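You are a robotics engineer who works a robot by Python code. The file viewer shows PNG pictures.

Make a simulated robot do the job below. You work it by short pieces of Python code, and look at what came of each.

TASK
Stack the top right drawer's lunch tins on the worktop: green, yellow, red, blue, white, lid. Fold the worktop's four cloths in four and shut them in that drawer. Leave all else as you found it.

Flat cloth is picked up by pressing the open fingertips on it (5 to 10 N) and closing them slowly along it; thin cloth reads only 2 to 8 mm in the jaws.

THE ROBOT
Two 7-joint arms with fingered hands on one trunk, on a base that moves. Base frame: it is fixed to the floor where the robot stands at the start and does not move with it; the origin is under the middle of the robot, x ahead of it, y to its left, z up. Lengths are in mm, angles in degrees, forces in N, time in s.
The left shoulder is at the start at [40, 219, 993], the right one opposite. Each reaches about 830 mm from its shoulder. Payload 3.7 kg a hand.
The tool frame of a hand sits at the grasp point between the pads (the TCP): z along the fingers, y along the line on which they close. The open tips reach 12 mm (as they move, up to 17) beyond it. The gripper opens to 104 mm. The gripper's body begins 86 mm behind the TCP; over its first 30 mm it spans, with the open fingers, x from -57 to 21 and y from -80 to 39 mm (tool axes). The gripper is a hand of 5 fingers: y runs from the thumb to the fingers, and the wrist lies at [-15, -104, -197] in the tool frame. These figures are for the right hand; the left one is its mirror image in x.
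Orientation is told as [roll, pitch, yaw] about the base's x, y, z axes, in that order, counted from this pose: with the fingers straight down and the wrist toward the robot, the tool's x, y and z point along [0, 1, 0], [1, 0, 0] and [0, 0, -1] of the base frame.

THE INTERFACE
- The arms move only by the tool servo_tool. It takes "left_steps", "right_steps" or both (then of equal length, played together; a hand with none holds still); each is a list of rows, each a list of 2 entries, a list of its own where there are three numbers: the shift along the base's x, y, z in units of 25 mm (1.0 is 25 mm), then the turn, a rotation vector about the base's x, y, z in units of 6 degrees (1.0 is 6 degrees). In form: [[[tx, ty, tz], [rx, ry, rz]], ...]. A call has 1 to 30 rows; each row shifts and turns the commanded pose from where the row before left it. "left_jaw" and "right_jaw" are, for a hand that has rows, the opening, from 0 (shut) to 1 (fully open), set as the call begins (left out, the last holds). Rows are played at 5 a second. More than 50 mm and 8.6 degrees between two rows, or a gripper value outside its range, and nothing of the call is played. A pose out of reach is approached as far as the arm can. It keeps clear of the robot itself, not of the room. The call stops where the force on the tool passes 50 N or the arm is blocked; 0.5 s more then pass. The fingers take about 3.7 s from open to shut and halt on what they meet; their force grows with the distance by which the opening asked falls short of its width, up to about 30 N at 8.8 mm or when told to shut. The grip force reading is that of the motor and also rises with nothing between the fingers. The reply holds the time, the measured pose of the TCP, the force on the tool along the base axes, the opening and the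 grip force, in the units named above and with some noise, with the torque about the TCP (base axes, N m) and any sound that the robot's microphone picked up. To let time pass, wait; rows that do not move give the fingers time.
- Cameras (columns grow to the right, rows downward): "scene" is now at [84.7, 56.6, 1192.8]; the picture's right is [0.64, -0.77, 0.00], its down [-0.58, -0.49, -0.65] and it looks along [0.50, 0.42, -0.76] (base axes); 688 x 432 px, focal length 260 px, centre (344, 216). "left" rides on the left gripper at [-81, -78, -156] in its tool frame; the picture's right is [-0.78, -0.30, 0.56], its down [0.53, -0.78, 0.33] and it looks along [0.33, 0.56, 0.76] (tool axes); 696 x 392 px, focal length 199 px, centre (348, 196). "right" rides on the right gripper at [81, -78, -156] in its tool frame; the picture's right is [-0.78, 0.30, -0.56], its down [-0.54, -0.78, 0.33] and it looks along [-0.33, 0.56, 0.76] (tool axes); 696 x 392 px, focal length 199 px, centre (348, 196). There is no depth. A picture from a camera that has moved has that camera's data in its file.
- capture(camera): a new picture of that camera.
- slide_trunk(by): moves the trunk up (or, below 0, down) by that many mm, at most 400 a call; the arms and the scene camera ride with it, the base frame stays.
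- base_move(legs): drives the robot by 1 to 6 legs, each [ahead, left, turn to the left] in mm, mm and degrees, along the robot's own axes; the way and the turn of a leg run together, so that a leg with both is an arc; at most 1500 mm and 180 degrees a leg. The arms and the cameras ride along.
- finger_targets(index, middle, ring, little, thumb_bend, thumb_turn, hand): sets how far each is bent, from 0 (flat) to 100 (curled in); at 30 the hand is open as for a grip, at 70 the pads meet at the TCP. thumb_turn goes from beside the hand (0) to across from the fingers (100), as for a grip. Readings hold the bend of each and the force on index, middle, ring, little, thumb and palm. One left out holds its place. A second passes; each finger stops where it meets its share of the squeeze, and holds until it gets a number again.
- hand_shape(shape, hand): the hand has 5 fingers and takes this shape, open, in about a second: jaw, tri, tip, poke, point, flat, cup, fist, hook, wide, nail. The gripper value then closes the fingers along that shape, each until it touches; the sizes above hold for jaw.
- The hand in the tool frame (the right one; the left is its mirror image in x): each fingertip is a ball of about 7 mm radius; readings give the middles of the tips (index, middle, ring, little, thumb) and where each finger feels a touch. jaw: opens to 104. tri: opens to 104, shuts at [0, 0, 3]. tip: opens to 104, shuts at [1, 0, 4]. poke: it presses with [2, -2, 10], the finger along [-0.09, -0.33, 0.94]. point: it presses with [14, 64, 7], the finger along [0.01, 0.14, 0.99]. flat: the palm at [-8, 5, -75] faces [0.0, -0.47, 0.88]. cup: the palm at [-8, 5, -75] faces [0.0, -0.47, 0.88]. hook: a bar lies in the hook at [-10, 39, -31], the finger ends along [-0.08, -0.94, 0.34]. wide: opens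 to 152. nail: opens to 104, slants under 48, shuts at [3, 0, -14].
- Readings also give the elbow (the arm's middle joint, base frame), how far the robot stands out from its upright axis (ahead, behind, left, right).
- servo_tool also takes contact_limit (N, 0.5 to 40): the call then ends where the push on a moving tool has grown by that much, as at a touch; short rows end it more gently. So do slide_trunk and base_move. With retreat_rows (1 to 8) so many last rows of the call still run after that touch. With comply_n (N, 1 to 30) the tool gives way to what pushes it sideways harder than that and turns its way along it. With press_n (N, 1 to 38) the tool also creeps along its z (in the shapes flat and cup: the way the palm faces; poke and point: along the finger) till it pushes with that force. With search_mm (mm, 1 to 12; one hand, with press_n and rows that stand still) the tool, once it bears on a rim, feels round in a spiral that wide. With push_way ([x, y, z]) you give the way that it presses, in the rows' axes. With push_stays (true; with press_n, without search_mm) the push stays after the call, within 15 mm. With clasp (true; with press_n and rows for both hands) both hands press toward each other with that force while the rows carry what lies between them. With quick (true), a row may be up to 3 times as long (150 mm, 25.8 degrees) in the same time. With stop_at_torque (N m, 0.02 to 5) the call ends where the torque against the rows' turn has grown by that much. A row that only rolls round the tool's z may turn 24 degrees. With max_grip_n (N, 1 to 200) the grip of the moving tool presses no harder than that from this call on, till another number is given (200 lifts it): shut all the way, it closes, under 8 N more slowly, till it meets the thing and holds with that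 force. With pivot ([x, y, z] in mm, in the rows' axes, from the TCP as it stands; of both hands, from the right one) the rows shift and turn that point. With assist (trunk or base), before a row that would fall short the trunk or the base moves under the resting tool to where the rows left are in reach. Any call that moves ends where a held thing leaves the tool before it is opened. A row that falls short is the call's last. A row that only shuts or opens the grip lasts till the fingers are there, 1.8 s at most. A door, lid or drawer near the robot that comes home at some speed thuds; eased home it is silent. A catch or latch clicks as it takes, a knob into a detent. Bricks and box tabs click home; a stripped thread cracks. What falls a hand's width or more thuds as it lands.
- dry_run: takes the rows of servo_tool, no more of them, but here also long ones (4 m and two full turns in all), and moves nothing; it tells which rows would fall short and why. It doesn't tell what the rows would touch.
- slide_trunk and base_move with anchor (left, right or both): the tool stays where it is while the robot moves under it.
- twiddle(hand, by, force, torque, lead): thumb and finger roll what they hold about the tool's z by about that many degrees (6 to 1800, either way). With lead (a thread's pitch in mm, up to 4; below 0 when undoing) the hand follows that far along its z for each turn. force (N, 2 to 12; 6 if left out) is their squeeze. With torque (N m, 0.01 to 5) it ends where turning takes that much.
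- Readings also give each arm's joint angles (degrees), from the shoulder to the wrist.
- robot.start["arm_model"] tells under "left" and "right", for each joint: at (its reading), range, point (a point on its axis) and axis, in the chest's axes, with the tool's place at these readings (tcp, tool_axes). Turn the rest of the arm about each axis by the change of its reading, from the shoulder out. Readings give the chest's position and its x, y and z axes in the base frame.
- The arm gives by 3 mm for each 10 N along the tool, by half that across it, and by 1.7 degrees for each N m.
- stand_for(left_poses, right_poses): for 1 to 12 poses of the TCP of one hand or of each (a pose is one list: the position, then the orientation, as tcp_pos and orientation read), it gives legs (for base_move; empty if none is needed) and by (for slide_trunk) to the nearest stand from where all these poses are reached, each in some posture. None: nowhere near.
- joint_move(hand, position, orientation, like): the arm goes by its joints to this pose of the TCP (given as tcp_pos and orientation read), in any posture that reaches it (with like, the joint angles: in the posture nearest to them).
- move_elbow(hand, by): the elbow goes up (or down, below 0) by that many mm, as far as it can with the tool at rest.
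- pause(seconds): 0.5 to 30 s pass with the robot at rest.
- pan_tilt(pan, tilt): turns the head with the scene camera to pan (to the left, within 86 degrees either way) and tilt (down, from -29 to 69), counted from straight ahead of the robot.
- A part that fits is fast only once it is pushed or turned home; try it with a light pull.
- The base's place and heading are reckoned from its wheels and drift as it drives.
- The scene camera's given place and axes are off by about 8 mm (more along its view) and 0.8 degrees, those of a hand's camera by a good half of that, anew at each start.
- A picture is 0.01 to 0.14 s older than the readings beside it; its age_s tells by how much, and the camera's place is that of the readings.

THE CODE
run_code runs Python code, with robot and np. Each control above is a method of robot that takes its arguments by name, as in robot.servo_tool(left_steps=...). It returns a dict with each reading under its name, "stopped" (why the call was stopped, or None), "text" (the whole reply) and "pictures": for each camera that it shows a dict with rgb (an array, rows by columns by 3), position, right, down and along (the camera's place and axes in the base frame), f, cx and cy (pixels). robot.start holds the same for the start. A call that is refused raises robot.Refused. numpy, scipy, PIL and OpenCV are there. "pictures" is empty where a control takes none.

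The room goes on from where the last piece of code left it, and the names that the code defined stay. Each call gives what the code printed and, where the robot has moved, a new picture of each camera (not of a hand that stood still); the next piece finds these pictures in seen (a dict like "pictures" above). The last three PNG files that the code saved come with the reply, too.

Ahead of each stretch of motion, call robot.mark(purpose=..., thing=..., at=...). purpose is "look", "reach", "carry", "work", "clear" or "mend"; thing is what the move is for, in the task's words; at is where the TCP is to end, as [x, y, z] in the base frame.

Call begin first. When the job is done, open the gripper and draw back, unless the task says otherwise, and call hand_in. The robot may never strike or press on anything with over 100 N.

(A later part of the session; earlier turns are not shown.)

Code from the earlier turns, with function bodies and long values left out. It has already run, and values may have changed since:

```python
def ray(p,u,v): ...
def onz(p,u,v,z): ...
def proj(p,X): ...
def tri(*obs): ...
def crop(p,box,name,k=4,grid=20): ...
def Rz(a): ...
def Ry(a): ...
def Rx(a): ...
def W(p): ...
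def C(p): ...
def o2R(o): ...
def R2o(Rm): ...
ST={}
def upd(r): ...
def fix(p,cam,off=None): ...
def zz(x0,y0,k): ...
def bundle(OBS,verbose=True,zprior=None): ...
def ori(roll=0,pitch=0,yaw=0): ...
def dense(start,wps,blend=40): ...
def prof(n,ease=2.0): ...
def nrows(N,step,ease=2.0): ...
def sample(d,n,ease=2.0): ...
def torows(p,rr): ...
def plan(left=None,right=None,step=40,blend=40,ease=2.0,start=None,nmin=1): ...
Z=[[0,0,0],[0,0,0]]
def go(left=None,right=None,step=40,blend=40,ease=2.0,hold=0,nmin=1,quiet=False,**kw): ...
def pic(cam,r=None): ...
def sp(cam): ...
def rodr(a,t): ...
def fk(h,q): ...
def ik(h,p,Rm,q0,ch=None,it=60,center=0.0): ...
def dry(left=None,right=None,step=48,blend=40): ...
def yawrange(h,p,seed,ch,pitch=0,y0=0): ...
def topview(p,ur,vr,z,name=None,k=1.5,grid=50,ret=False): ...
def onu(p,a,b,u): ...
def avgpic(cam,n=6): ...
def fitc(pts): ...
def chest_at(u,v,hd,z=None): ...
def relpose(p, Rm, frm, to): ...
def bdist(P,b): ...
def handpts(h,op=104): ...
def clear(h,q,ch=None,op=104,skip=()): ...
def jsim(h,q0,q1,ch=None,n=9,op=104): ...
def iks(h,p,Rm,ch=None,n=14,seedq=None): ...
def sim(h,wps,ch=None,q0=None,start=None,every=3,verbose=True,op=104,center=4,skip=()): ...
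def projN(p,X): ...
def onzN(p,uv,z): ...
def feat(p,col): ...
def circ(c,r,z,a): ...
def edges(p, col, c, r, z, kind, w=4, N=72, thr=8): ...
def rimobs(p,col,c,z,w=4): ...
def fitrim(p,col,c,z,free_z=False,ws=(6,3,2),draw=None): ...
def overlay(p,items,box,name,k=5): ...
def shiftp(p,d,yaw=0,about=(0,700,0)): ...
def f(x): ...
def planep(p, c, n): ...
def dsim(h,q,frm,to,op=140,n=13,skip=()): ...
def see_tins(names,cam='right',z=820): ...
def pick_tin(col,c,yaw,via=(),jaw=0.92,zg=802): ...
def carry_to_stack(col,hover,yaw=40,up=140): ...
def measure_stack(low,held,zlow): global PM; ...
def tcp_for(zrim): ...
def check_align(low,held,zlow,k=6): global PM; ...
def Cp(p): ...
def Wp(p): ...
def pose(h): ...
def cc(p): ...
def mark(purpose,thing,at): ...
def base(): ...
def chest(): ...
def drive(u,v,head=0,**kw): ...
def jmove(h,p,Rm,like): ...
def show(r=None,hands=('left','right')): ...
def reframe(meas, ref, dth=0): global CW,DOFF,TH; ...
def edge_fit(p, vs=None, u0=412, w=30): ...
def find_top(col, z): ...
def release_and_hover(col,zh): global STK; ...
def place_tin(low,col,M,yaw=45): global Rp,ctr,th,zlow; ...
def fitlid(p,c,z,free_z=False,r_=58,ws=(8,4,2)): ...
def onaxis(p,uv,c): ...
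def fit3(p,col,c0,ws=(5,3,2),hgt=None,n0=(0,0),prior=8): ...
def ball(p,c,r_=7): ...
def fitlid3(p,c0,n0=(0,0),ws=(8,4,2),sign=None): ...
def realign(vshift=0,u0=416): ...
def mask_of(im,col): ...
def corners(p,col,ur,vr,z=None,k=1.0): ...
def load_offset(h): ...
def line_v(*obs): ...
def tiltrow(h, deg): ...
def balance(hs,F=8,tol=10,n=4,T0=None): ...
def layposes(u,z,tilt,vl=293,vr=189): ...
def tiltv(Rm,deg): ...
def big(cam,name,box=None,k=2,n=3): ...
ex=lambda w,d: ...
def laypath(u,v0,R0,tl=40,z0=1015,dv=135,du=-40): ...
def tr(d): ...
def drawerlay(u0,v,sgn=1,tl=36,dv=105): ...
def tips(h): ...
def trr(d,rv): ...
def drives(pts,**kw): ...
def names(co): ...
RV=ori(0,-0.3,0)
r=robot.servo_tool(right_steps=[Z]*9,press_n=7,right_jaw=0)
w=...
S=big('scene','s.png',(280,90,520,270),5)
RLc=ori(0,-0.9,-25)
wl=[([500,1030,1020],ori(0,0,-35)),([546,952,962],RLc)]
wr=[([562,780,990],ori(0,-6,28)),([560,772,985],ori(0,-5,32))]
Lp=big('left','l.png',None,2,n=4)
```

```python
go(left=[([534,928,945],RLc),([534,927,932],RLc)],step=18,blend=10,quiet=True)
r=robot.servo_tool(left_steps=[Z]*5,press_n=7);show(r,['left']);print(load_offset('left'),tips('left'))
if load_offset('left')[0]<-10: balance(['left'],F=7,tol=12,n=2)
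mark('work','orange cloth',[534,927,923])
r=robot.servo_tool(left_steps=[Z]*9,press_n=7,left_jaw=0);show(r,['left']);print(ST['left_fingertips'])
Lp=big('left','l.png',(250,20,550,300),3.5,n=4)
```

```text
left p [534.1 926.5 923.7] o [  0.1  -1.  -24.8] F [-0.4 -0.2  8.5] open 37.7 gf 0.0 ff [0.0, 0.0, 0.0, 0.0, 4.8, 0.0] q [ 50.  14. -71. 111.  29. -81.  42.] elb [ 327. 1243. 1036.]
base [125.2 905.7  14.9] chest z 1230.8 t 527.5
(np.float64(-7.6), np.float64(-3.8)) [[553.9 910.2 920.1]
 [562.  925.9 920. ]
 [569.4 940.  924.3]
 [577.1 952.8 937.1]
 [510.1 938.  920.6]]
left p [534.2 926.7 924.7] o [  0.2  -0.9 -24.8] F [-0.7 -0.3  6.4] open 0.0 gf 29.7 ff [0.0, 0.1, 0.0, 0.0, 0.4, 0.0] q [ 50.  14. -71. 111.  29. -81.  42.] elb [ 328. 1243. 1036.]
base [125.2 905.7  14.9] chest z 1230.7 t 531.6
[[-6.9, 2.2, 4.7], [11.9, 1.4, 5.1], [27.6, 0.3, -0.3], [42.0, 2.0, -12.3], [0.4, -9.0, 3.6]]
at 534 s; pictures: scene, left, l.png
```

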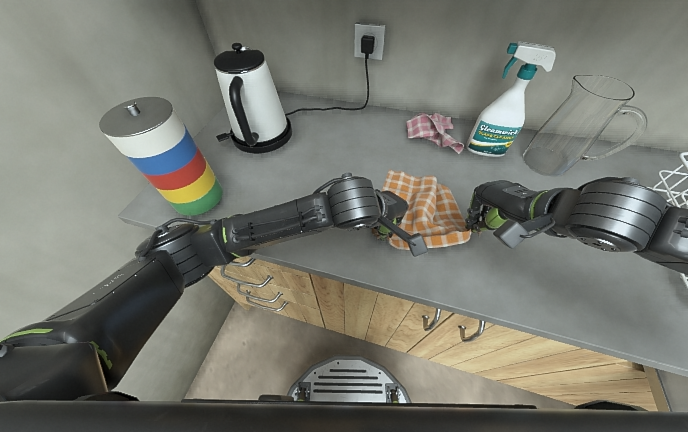

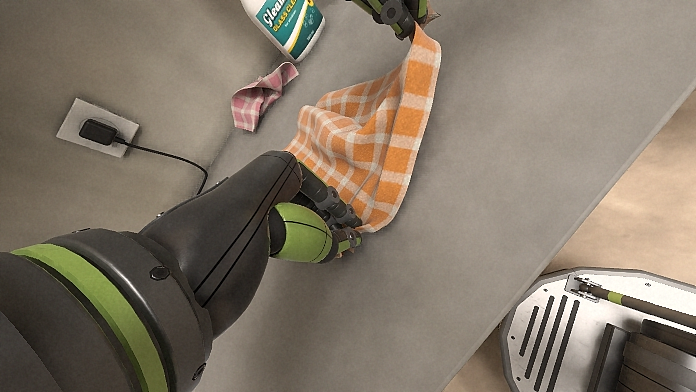

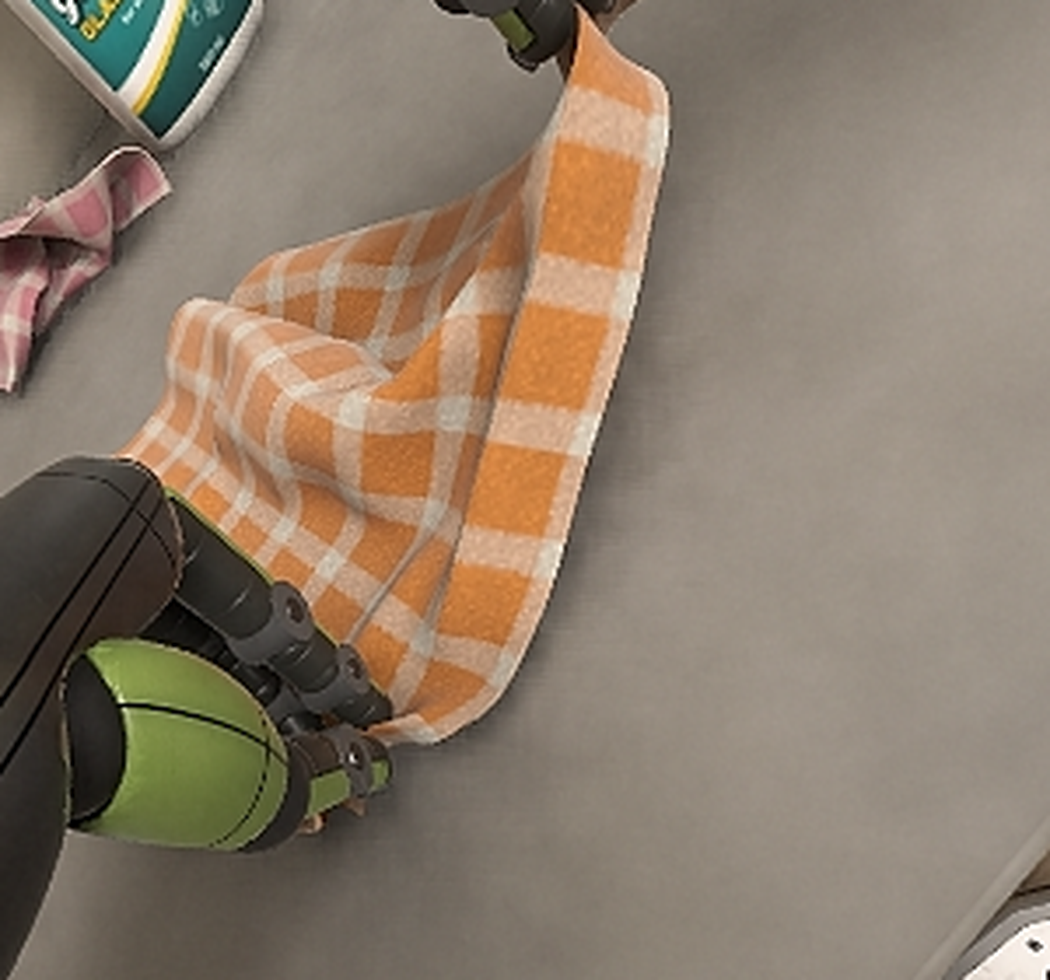

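```python
st=(85,900,0);vc=795;hs=88
def two(u,z,tl,yl,yr): return ([u,vc+hs,z],Ry(tl)@ori(0,0,yl)),([u,vc-hs,z],Ry(tl)@ori(0,0,yr))
A=two(715,1170,-22,-25,25);pre=[relpose(*a,st,base()) for a in A];print(pre[0][0],pre[1][0])
wl=[([560,945,1000],ori(0,-5,-22)),([640,985,1110],Rz(8)@Ry(-15)@ori(0,0,-25)),pre[0]];wr=[([590,780,1010],ori(0,-7,33)),([675,815,1110],Rz(8)@Ry(-15)@ori(0,0,28)),pre[1]]
print(dry(left=wl,right=wr)['text'][:50])
lay=[two(712,1148,-22,-25,25),two(600,1040,-18,-28,32),two(500,950,-12,-32,42),two(470,932,-12,-32,45),two(440,940,-10,-32,45)]
for i,(h,w) in enumerate((('left',wl),('right',wr))):
    e,c,q=sim(h,w,verbose=False,op=6,skip=('counter',));print(h,e,c,q.round(),dsim(h,q,base(),st,op=6))
    e,c,q=sim(h,[l[i] for l in lay],chest_at(*st),q,A[i],verbose=False,op=6,skip=('counter',));print(h,e,c,q.round())
```

```text
[ 738.2 1051.8 1170. ] [ 783.6  881.7 1170. ]
8 rows: every row is in reach
every row is in reach
left fingertips at the last 
left 0 (41, 'stack', 'upper', 10) [ 82.  15. -62.  86.  38. -74.  35.] (42, 'stack', 'upper', np.float64(0.0))
left 0 (63, 'stack', 'upper', 7) [ 54.  25. -84. 132.  15. -89.  62.]
right 0 (8, 'upper', 'fore', 11) [ 77.  42. -53.  95.  54. -67.  17.] (8, 'upper', 'fore', np.float64(0.0))
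right 0 (86, 'hnd', 'tip', 12) [ 39.  76. -63. 139.  41. -45.  26.]
at 538 s; pictures: scene
```

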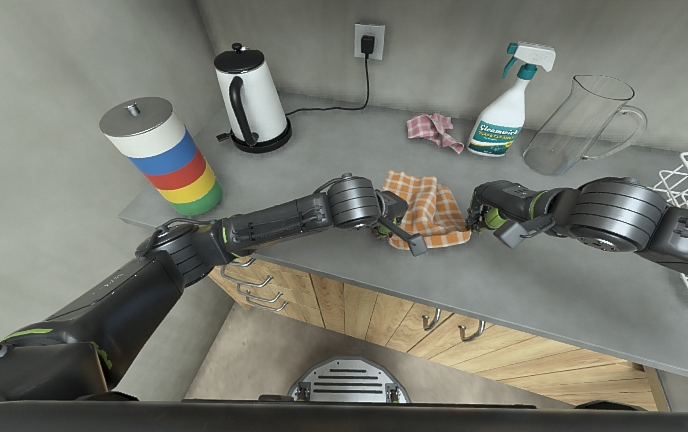

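```python
vc=775
A=two(645,1170,-24,-25,25);pre=[relpose(*a,st,base()) for a in A];print(pre[0][0],pre[1][0])
wl=[([560,945,1000],ori(0,-5,-22)),([620,980,1110],Rz(8)@Ry(-15)@ori(0,0,-25)),pre[0]];wr=[([590,780,1010],ori(0,-7,33)),([655,810,1110],Rz(8)@Ry(-15)@ori(0,0,28)),pre[1]]
ok=True
for i,(h,w) in enumerate((('left',wl),('right',wr))):
    e,c,q=sim(h,w,verbose=False,op=6,skip=('counter',));d=dsim(h,q,base(),st,op=6);print(h,e,c,q.round(),d);ok&=(e<3 and c[0]>30 and d[0]>30)
if ok:
    mark('work','orange cloth',[470,687,932])
    go(left=wl,right=wr,step=26)
    r=drive(*st);show(r);realign()
    S=big('scene','s.png',(280,40,560,270),4.5);Lp=big('left','l.png',None,2)
```

```text
[ 675.8 1014.4 1170. ] [ 721.1  844.3 1170. ]
left 0 (40, 'stack', 'upper', 10) [ 81.  16. -64. 102.  34. -84.  45.] (39, 'stack', 'upper', np.float64(0.0))
right 0 (54, 'upper', 'hand', 9) [ 72.  54. -49. 113.  55. -69.  24.] (54, 'upper', 'hand', np.float64(0.0))
left p [ 675.2 1014.5 1165.8] o [ 10.6 -21.3 -12.3] F [ 0.7 -1.2  0.2] open 0.0 gf 29.9 ff [0.0, 0.0, 0.1, 0.0, 0.1, 0.0] q [ 75.  12. -56. 102.  29. -88.  39.] elb [ 389. 1254. 1161.]
right p [ 721.7  844.4 1170.9] o [-10.9 -21.6  42.2] F [-0.7 -0.3  0. ] open 0.0 gf 30.2 ff [0.0, 0.0, 0.0, 0.0, 0.0, 0.1] q [ 71.  54. -49. 113.  55. -69.  24.] elb [ 470.  511. 1180.]
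base [125.2 905.7  14.9] chest z 1230.9 t 541.6
left p [ 644.3  863.3 1167.1] o [ 10.7 -21.4 -27.2] F [ 0.6 -1.1  0.4] open 0.0 gf 30.5 ff [0.1, 0.0, 0.0, 0.0, 0.0, 0.1] q [ 75.  12. -56. 102.  29. -88.  39.] elb [ 429. 1169. 1161.]
right p [ 645.8  686.1 1171. ] o [-10.9 -21.7  27.5] F [-0.6 -0.2  0.2] open 0.0 gf 30.3 ff [0.0, 0.0, 0.0, 0.0, 0.0, 0.1] q [ 71.  54. -49. 114.  55. -69.  24.] elb [ 318.  429. 1180.]
base [ 85.7 891.6   0.4] chest z 1230.8 t 543.6
realigned du 0.6 deg 0.06 61 73 base [ 86.3 891.2   0.5]
at 547 s; pictures: scene, right, left, s.png, l.png
```

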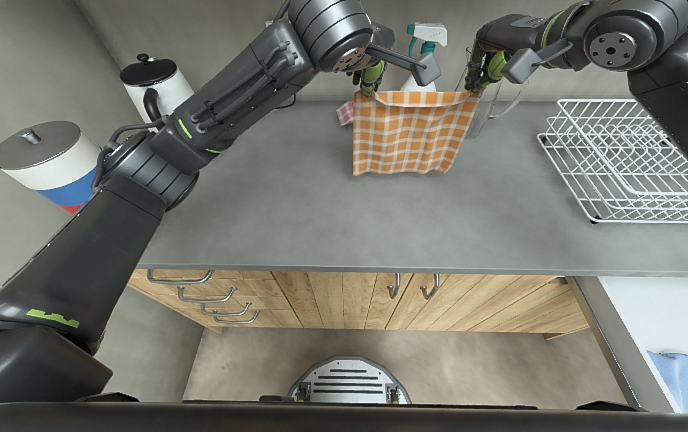

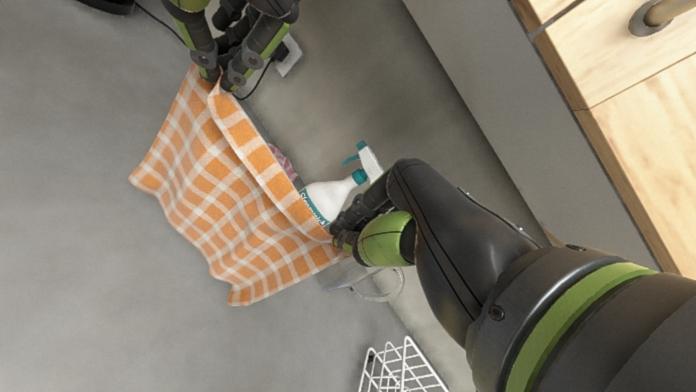

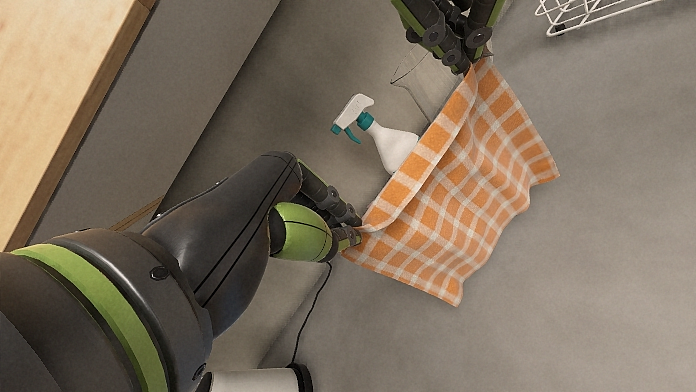

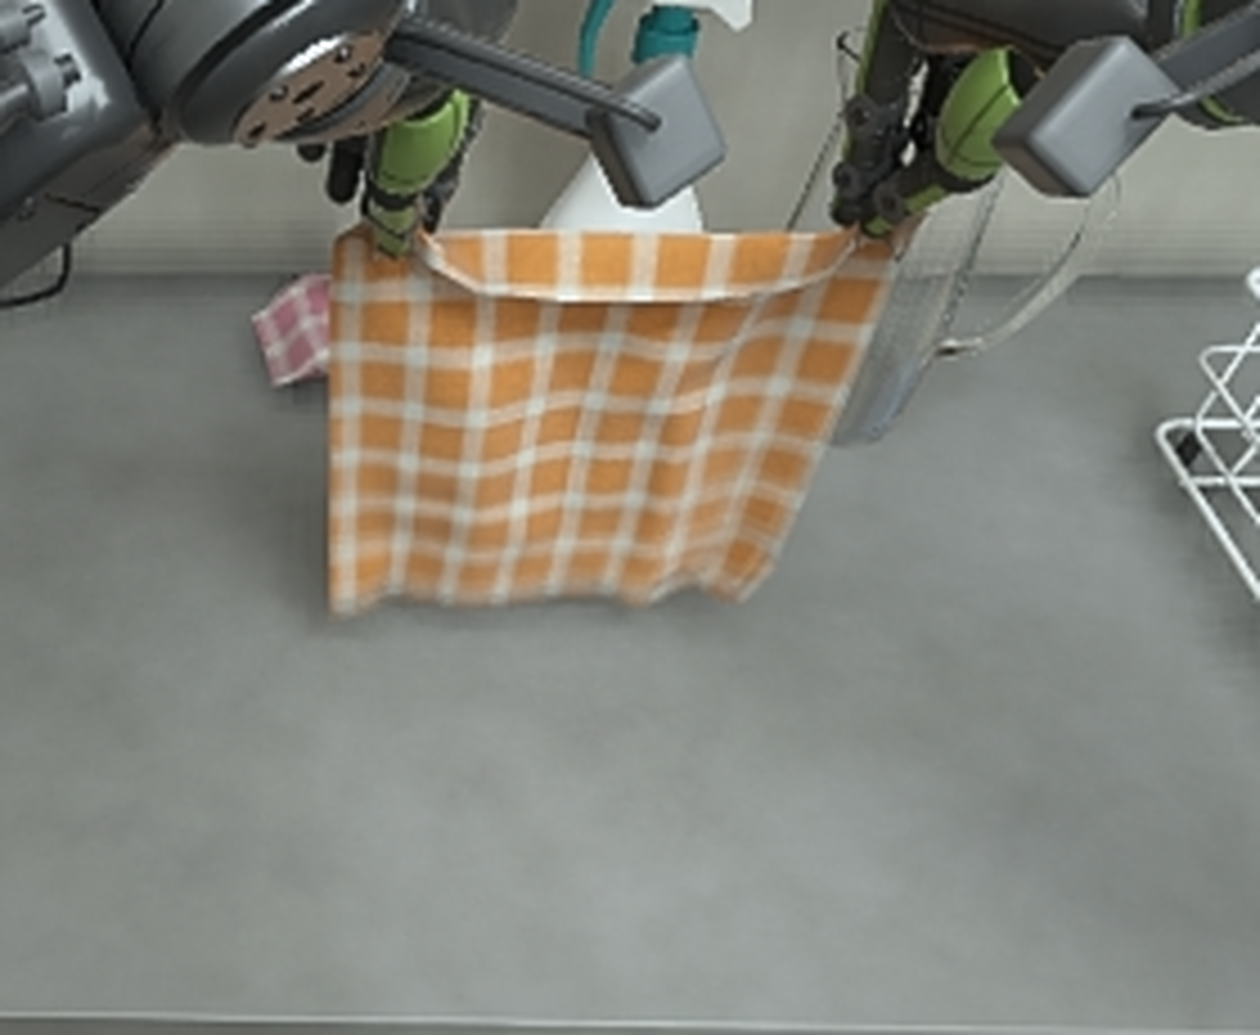

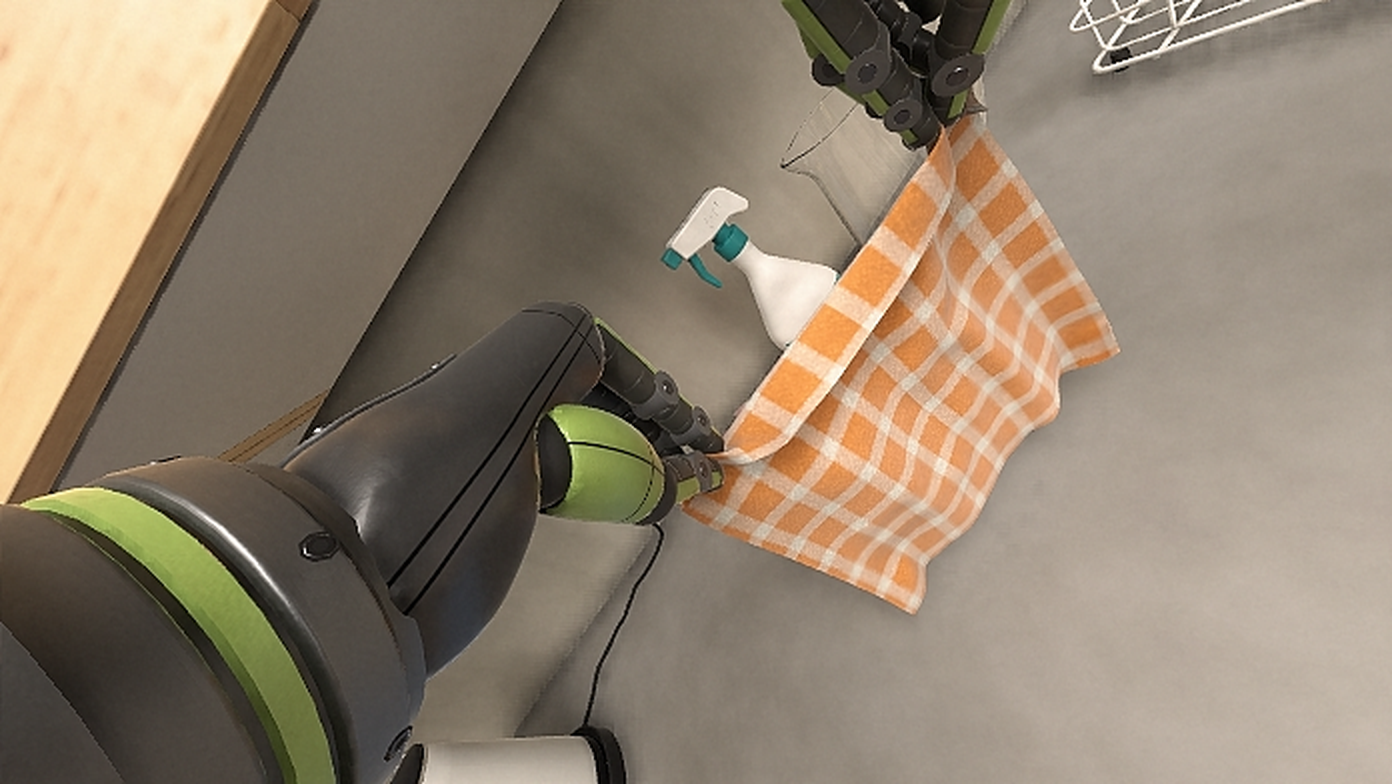

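```python
vc=775;hs=88
lay=[two(722,1158,-22,-25,25),two(712,1135,-21,-25,25),two(600,1035,-16,-28,32),two(492,952,-8,-30,42),two(484,931,-6,-30,44)]
wl=[l[0] for l in lay];wr=[l[1] for l in lay]
print(dry(left=wl,right=wr)['text'][:50],sim('left',wl,verbose=False,op=6,skip=('counter',)),sim('right',wr,verbose=False,op=6,skip=('counter',)))
go(left=wl,right=wr,step=22,blend=15,hold=1)
S=big('scene','s.png',(280,110,520,290),5);Lp=big('left','l.png',None,2)
```

```text
9 rows: every row is in reach
every row is in reach
left fingertips at the last  (0, (80, 'upper', 'hand', 2), array([ 53.1,  22.1, -77.2, 121.8,  21.4, -84.7,  57. ])) (0, (79, 'upper', 'hand', 2), array([ 42.9,  72.3, -61.8, 129.2,  54.2, -45.6,  15.8]))
left p [484.1 864.  931.2] o [  3.   -4.9 -30.1] F [ 0.2 -1.1  0. ] open 0.0 gf 29.3 ff [0.0, 0.0, 0.0, 0.0, 0.1, 0.0] q [ 46.  20. -70. 121.  19. -88.  50.] elb [ 349. 1207. 1027.]
right p [484.2 688.1 930.8] o [-4.1 -4.5 44. ] F [0.4 1.1 0.3] open 0.0 gf 30.4 ff [0.0, 0.1, 0.0, 0.0, 0.1, 0.0] q [ 39.  72. -58. 129.  54. -46.  15.] elb [ 211.  381. 1149.]
base [ 86.3 891.2   0.5] chest z 1231.3 t 551.2
at 551 s; pictures: scene, right, left, s.png, l.png
```

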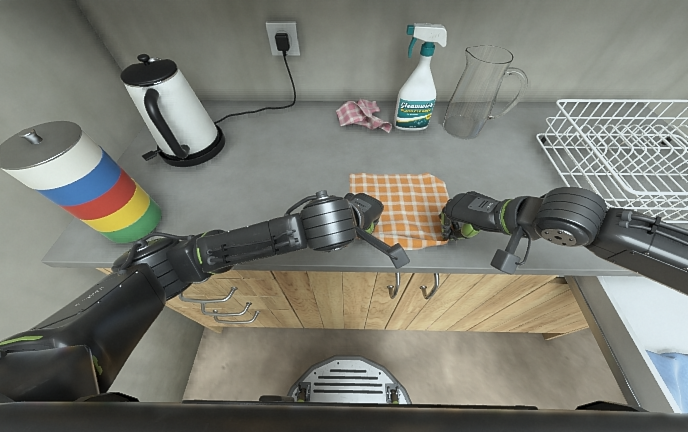

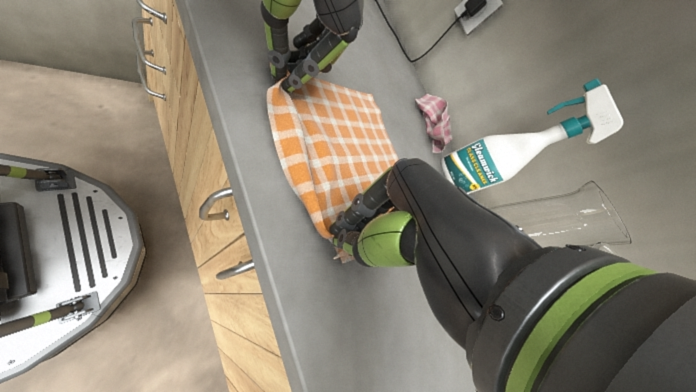

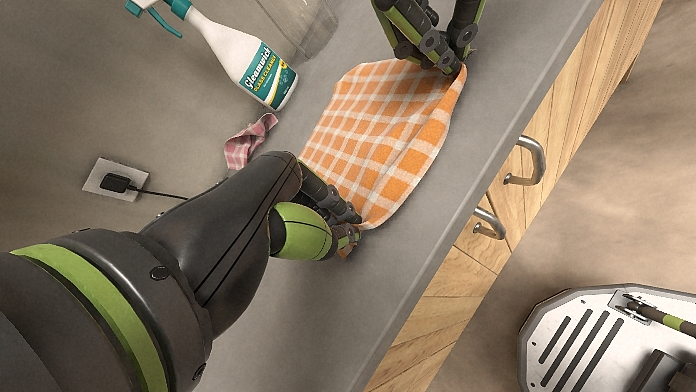

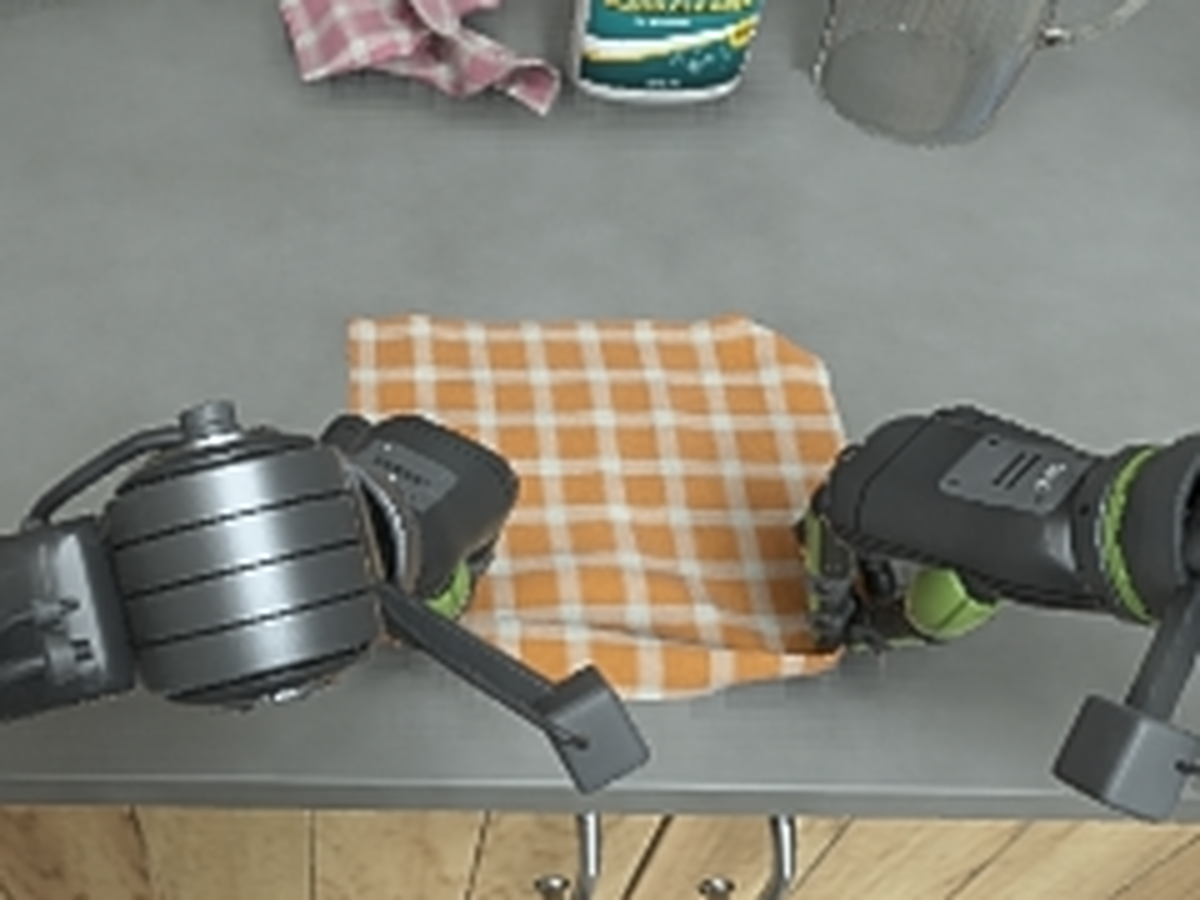

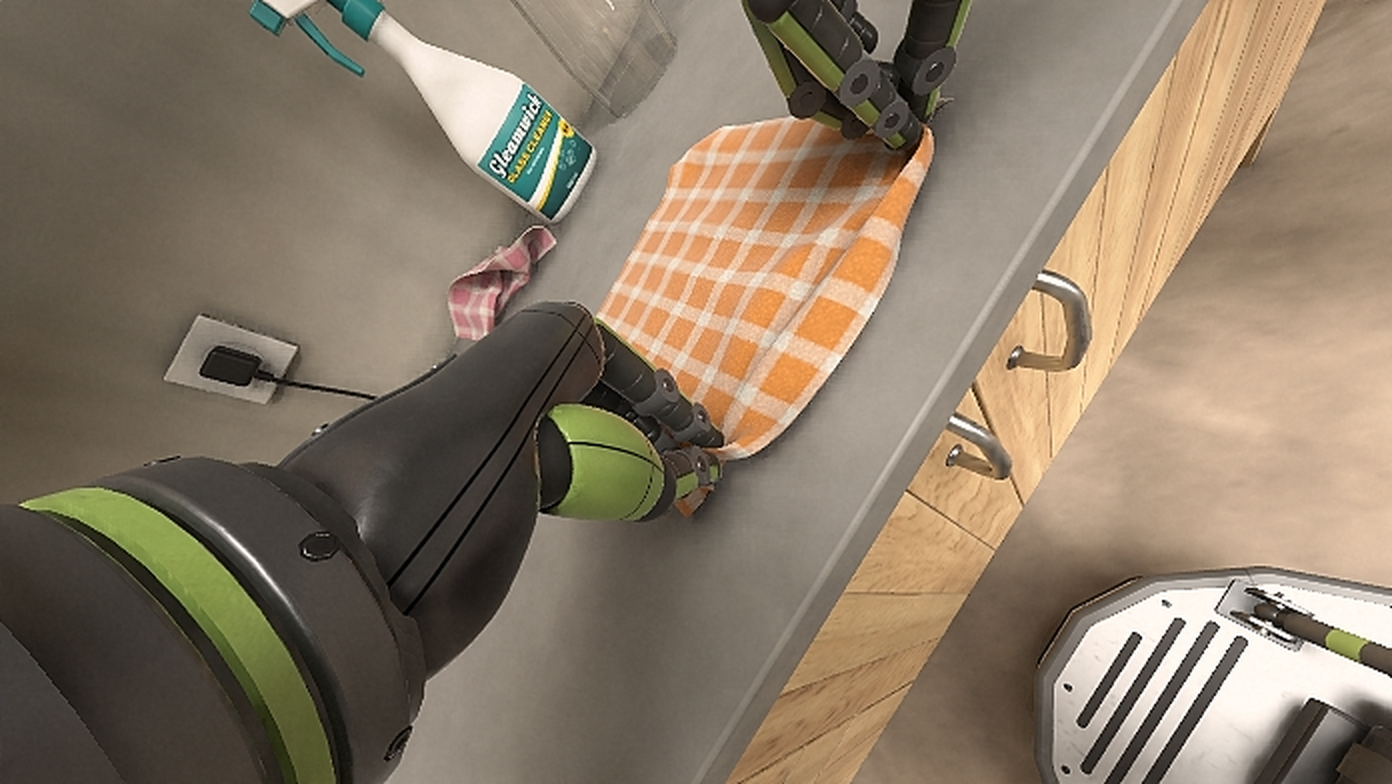

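```python
mark('clear','orange cloth',[560,690,1030])
rl=[tr([0,0,1]),tr([-1,1,1]),tr([-3,2,1]),tr([-4,3,2]),tr([-4,3,5]),tr([-2,2,10])];rr=[tr([0,0,1]),tr([-1,-1,1]),tr([-3,-2,1]),tr([-4,-3,2]),tr([-4,-3,5]),tr([-2,-2,10])]
r=robot.servo_tool(left_steps=rl,right_steps=rr,left_jaw=0.48,right_jaw=0.48);upd(r)
mark('reach','orange cloth',[670,775,923])
go(left=[([468,880,1000],ori(0,-2,-45)),([470,880,1020],ori(0,-1,-65))],right=[([520,675,1010],ori(0,-2,55)),([610,690,1040],ori(0,0,75))],step=36)
S=big('scene','s.png',(280,110,520,290),5);Lp=fix(avgpic('left',4),'left');Rp=fix(avgpic('right',4),'right')
topview(S,(420,760),(610,950),915.5,'tv.png',k=3,grid=25);topview(Lp,(420,760),(610,950),915.5,'tv2.png',k=3,grid=25)
```

```text
left p [ 470.2  879.6 1019.9] o [ -0.1  -1.3 -64.9] F [0.3 0.4 0.1] open 49.8 gf 0.0 ff [0.0, 0.0, 0.0, 0.0, 0.0, 0.1] q [ 59.  27. -58. 121.  62. -80.  15.] elb [ 377. 1245. 1090.]
right p [ 610.1  689.7 1039.6] o [ 0.2  0.3 75.2] F [ 0.1  0.5 -0.3] open 50.1 gf 0.1 ff [0.0, 0.0, 0.0, 0.0, 0.0, 0.0] q [ 68.  47. -55.  85.  98. -80. -42.] elb [ 344.  456. 1159.]
base [ 86.3 891.2   0.5] chest z 1231.2 t 554.6
at 555 s; pictures: scene, right, left, s.png, tv.png, tv2.png
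```

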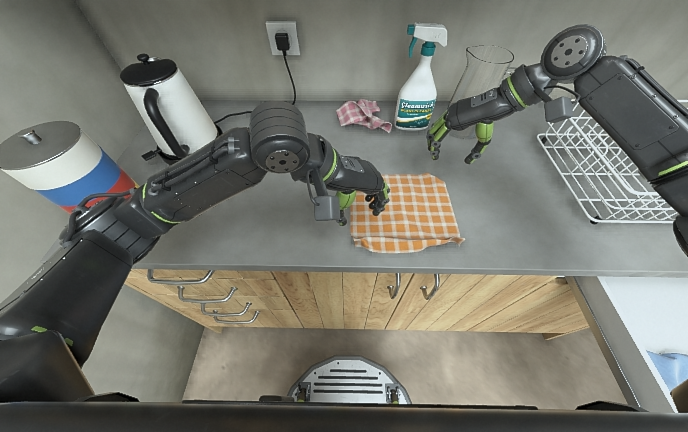

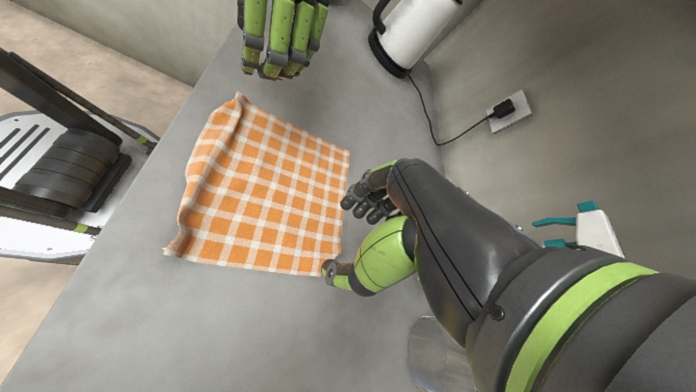

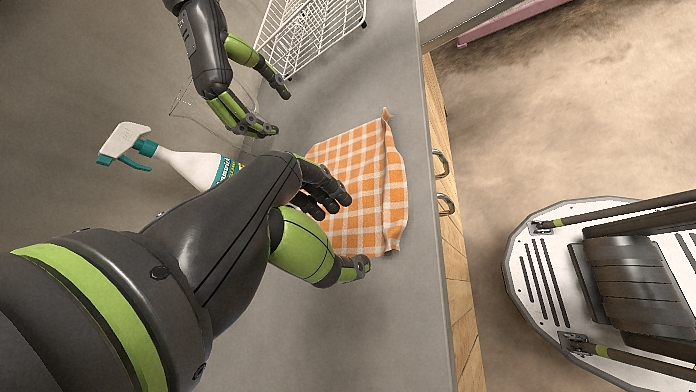

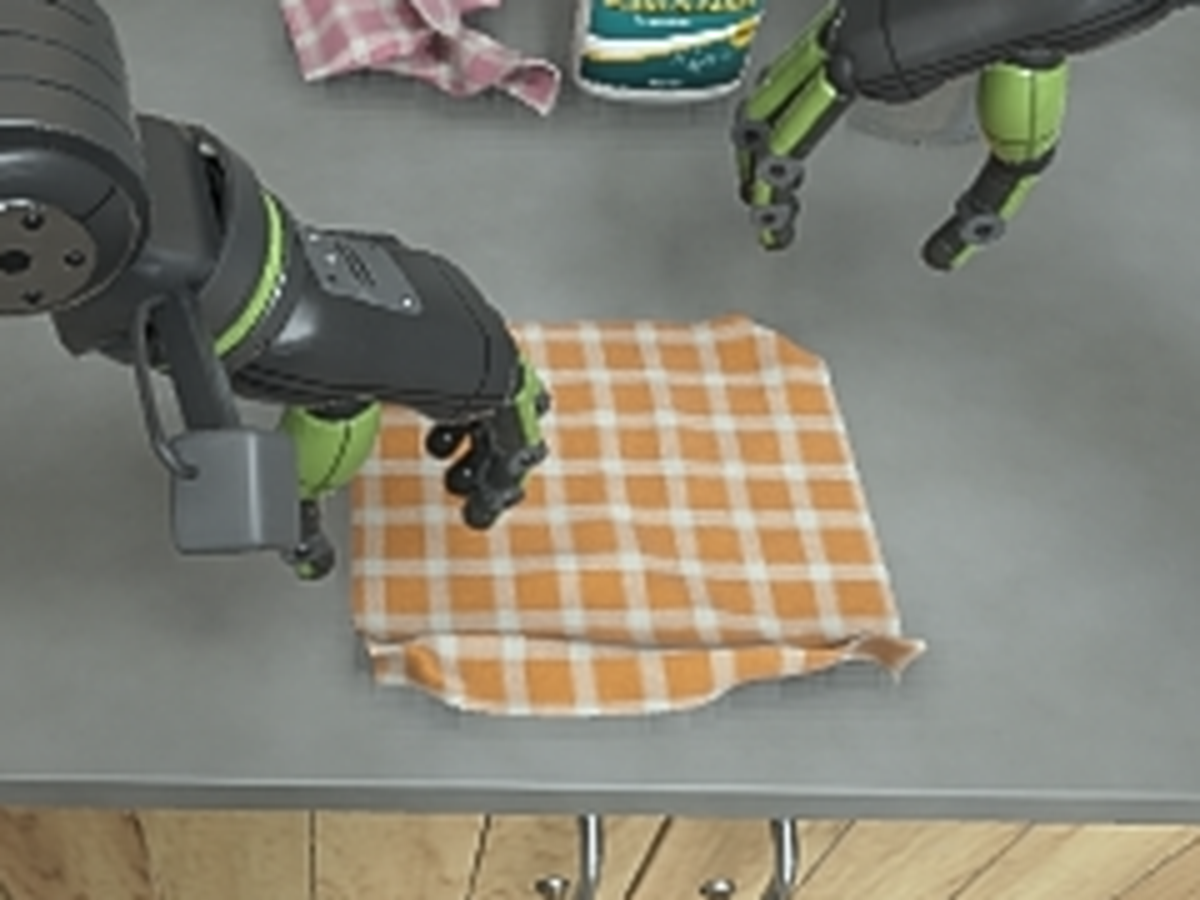

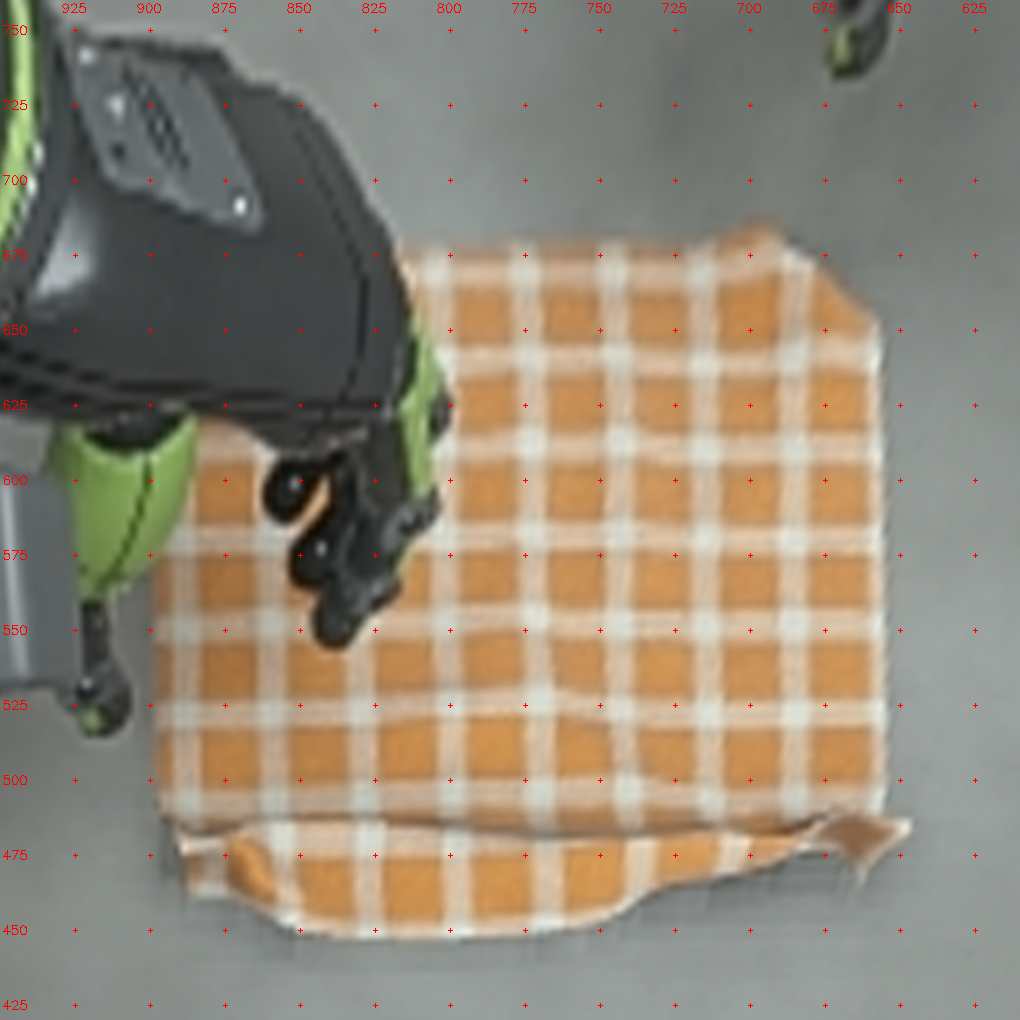

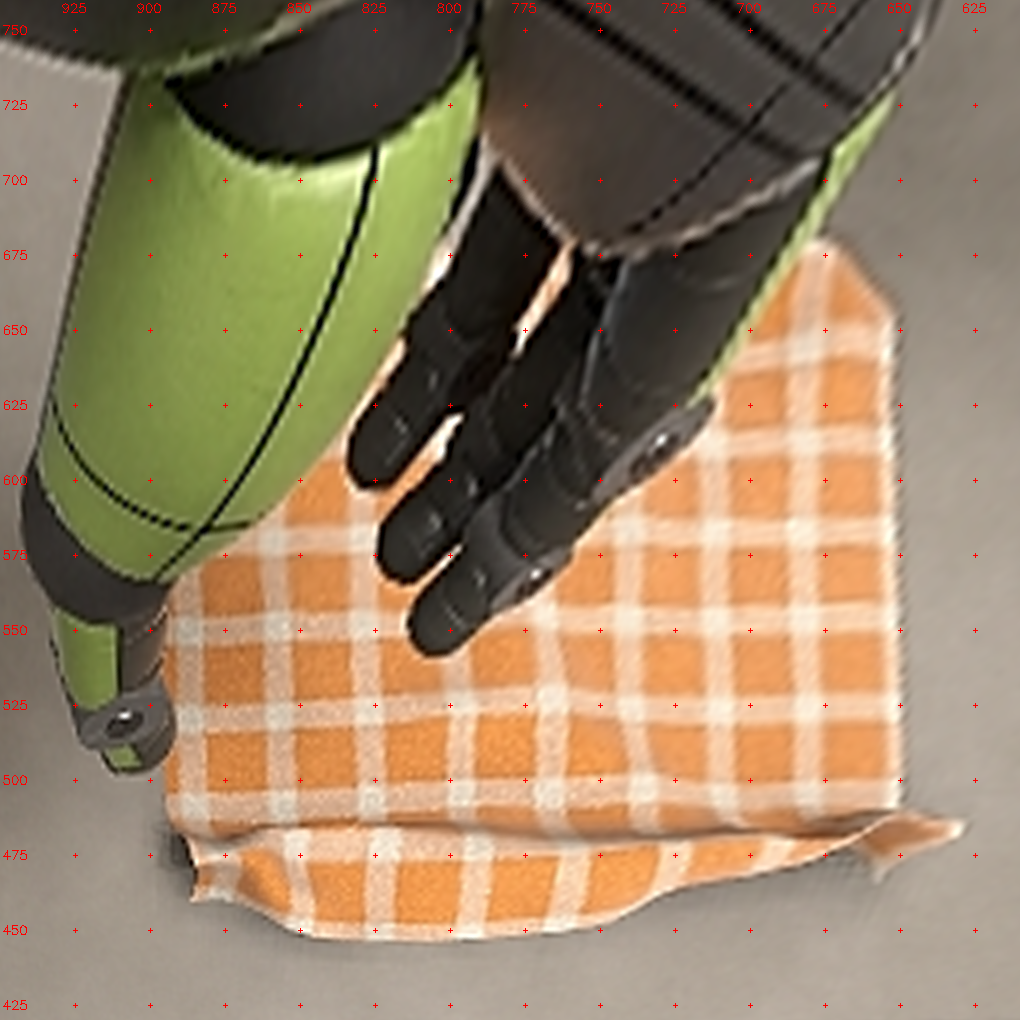

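```python
RL=ori(0,-0.9,-90);RR=ori(0,-0.2,90)
wl=[([500,800,985],ori(0,-1,-85)),([512,771,950],RL)];wr=[([645,760,985],RR),([647,776,950],RR)]
print(dry(left=wl,right=wr)['text'][:50],sim('left',wl,verbose=False,op=50,skip=('counter',)),sim('right',wr,verbose=False,op=50,skip=('counter',)))
go(left=wl,right=wr,step=30,hold=1)
Lp=fix(avgpic('left',4),'left');Rp=fix(avgpic('right',4),'right')
topview(Rp,(420,760),(610,950),915.5,'tv.png',k=3,grid=25);topview(Lp,(420,760),(610,950),915.5,'tv2.png',k=3,grid=25)
```

```text
4 rows: every row is in reach
every row is in reach
left fingertips at the last  (0, (79, 'stack', 'upper', 2), array([ 62. ,   8.4, -69. ,  87.1,  74. , -67.4, -21.6])) (0, (116, 'jug', 'fore', 5), array([ 66.9,  28.3, -61.3,  64.4,  96.5, -77.3, -62.1]))
left p [511.3 771.5 949.2] o [ -0.1  -0.6 -90. ] F [0.2 0.4 0.5] open 49.8 gf 0.2 ff [0.0, 0.1, 0.0, 0.0, 0.1, 0.0] q [ 60.   7. -66.  87.  71. -70. -22.] elb [ 403. 1138. 1079.]
right p [646.6 776.8 949.8] o [-0.3 -0.3 89.9] F [-0.   0.3  0. ] open 50.1 gf 0.0 ff [0.1, 0.0, 0.0, 0.0, 0.1, 0.1] q [ 67.  29. -61.  65.  96. -77. -62.] elb [ 395.  541. 1126.]
base [ 86.3 891.2   0.5] chest z 1230.9 t 556.6
at 557 s; pictures: scene, right, left, tv.png, tv2.png
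```

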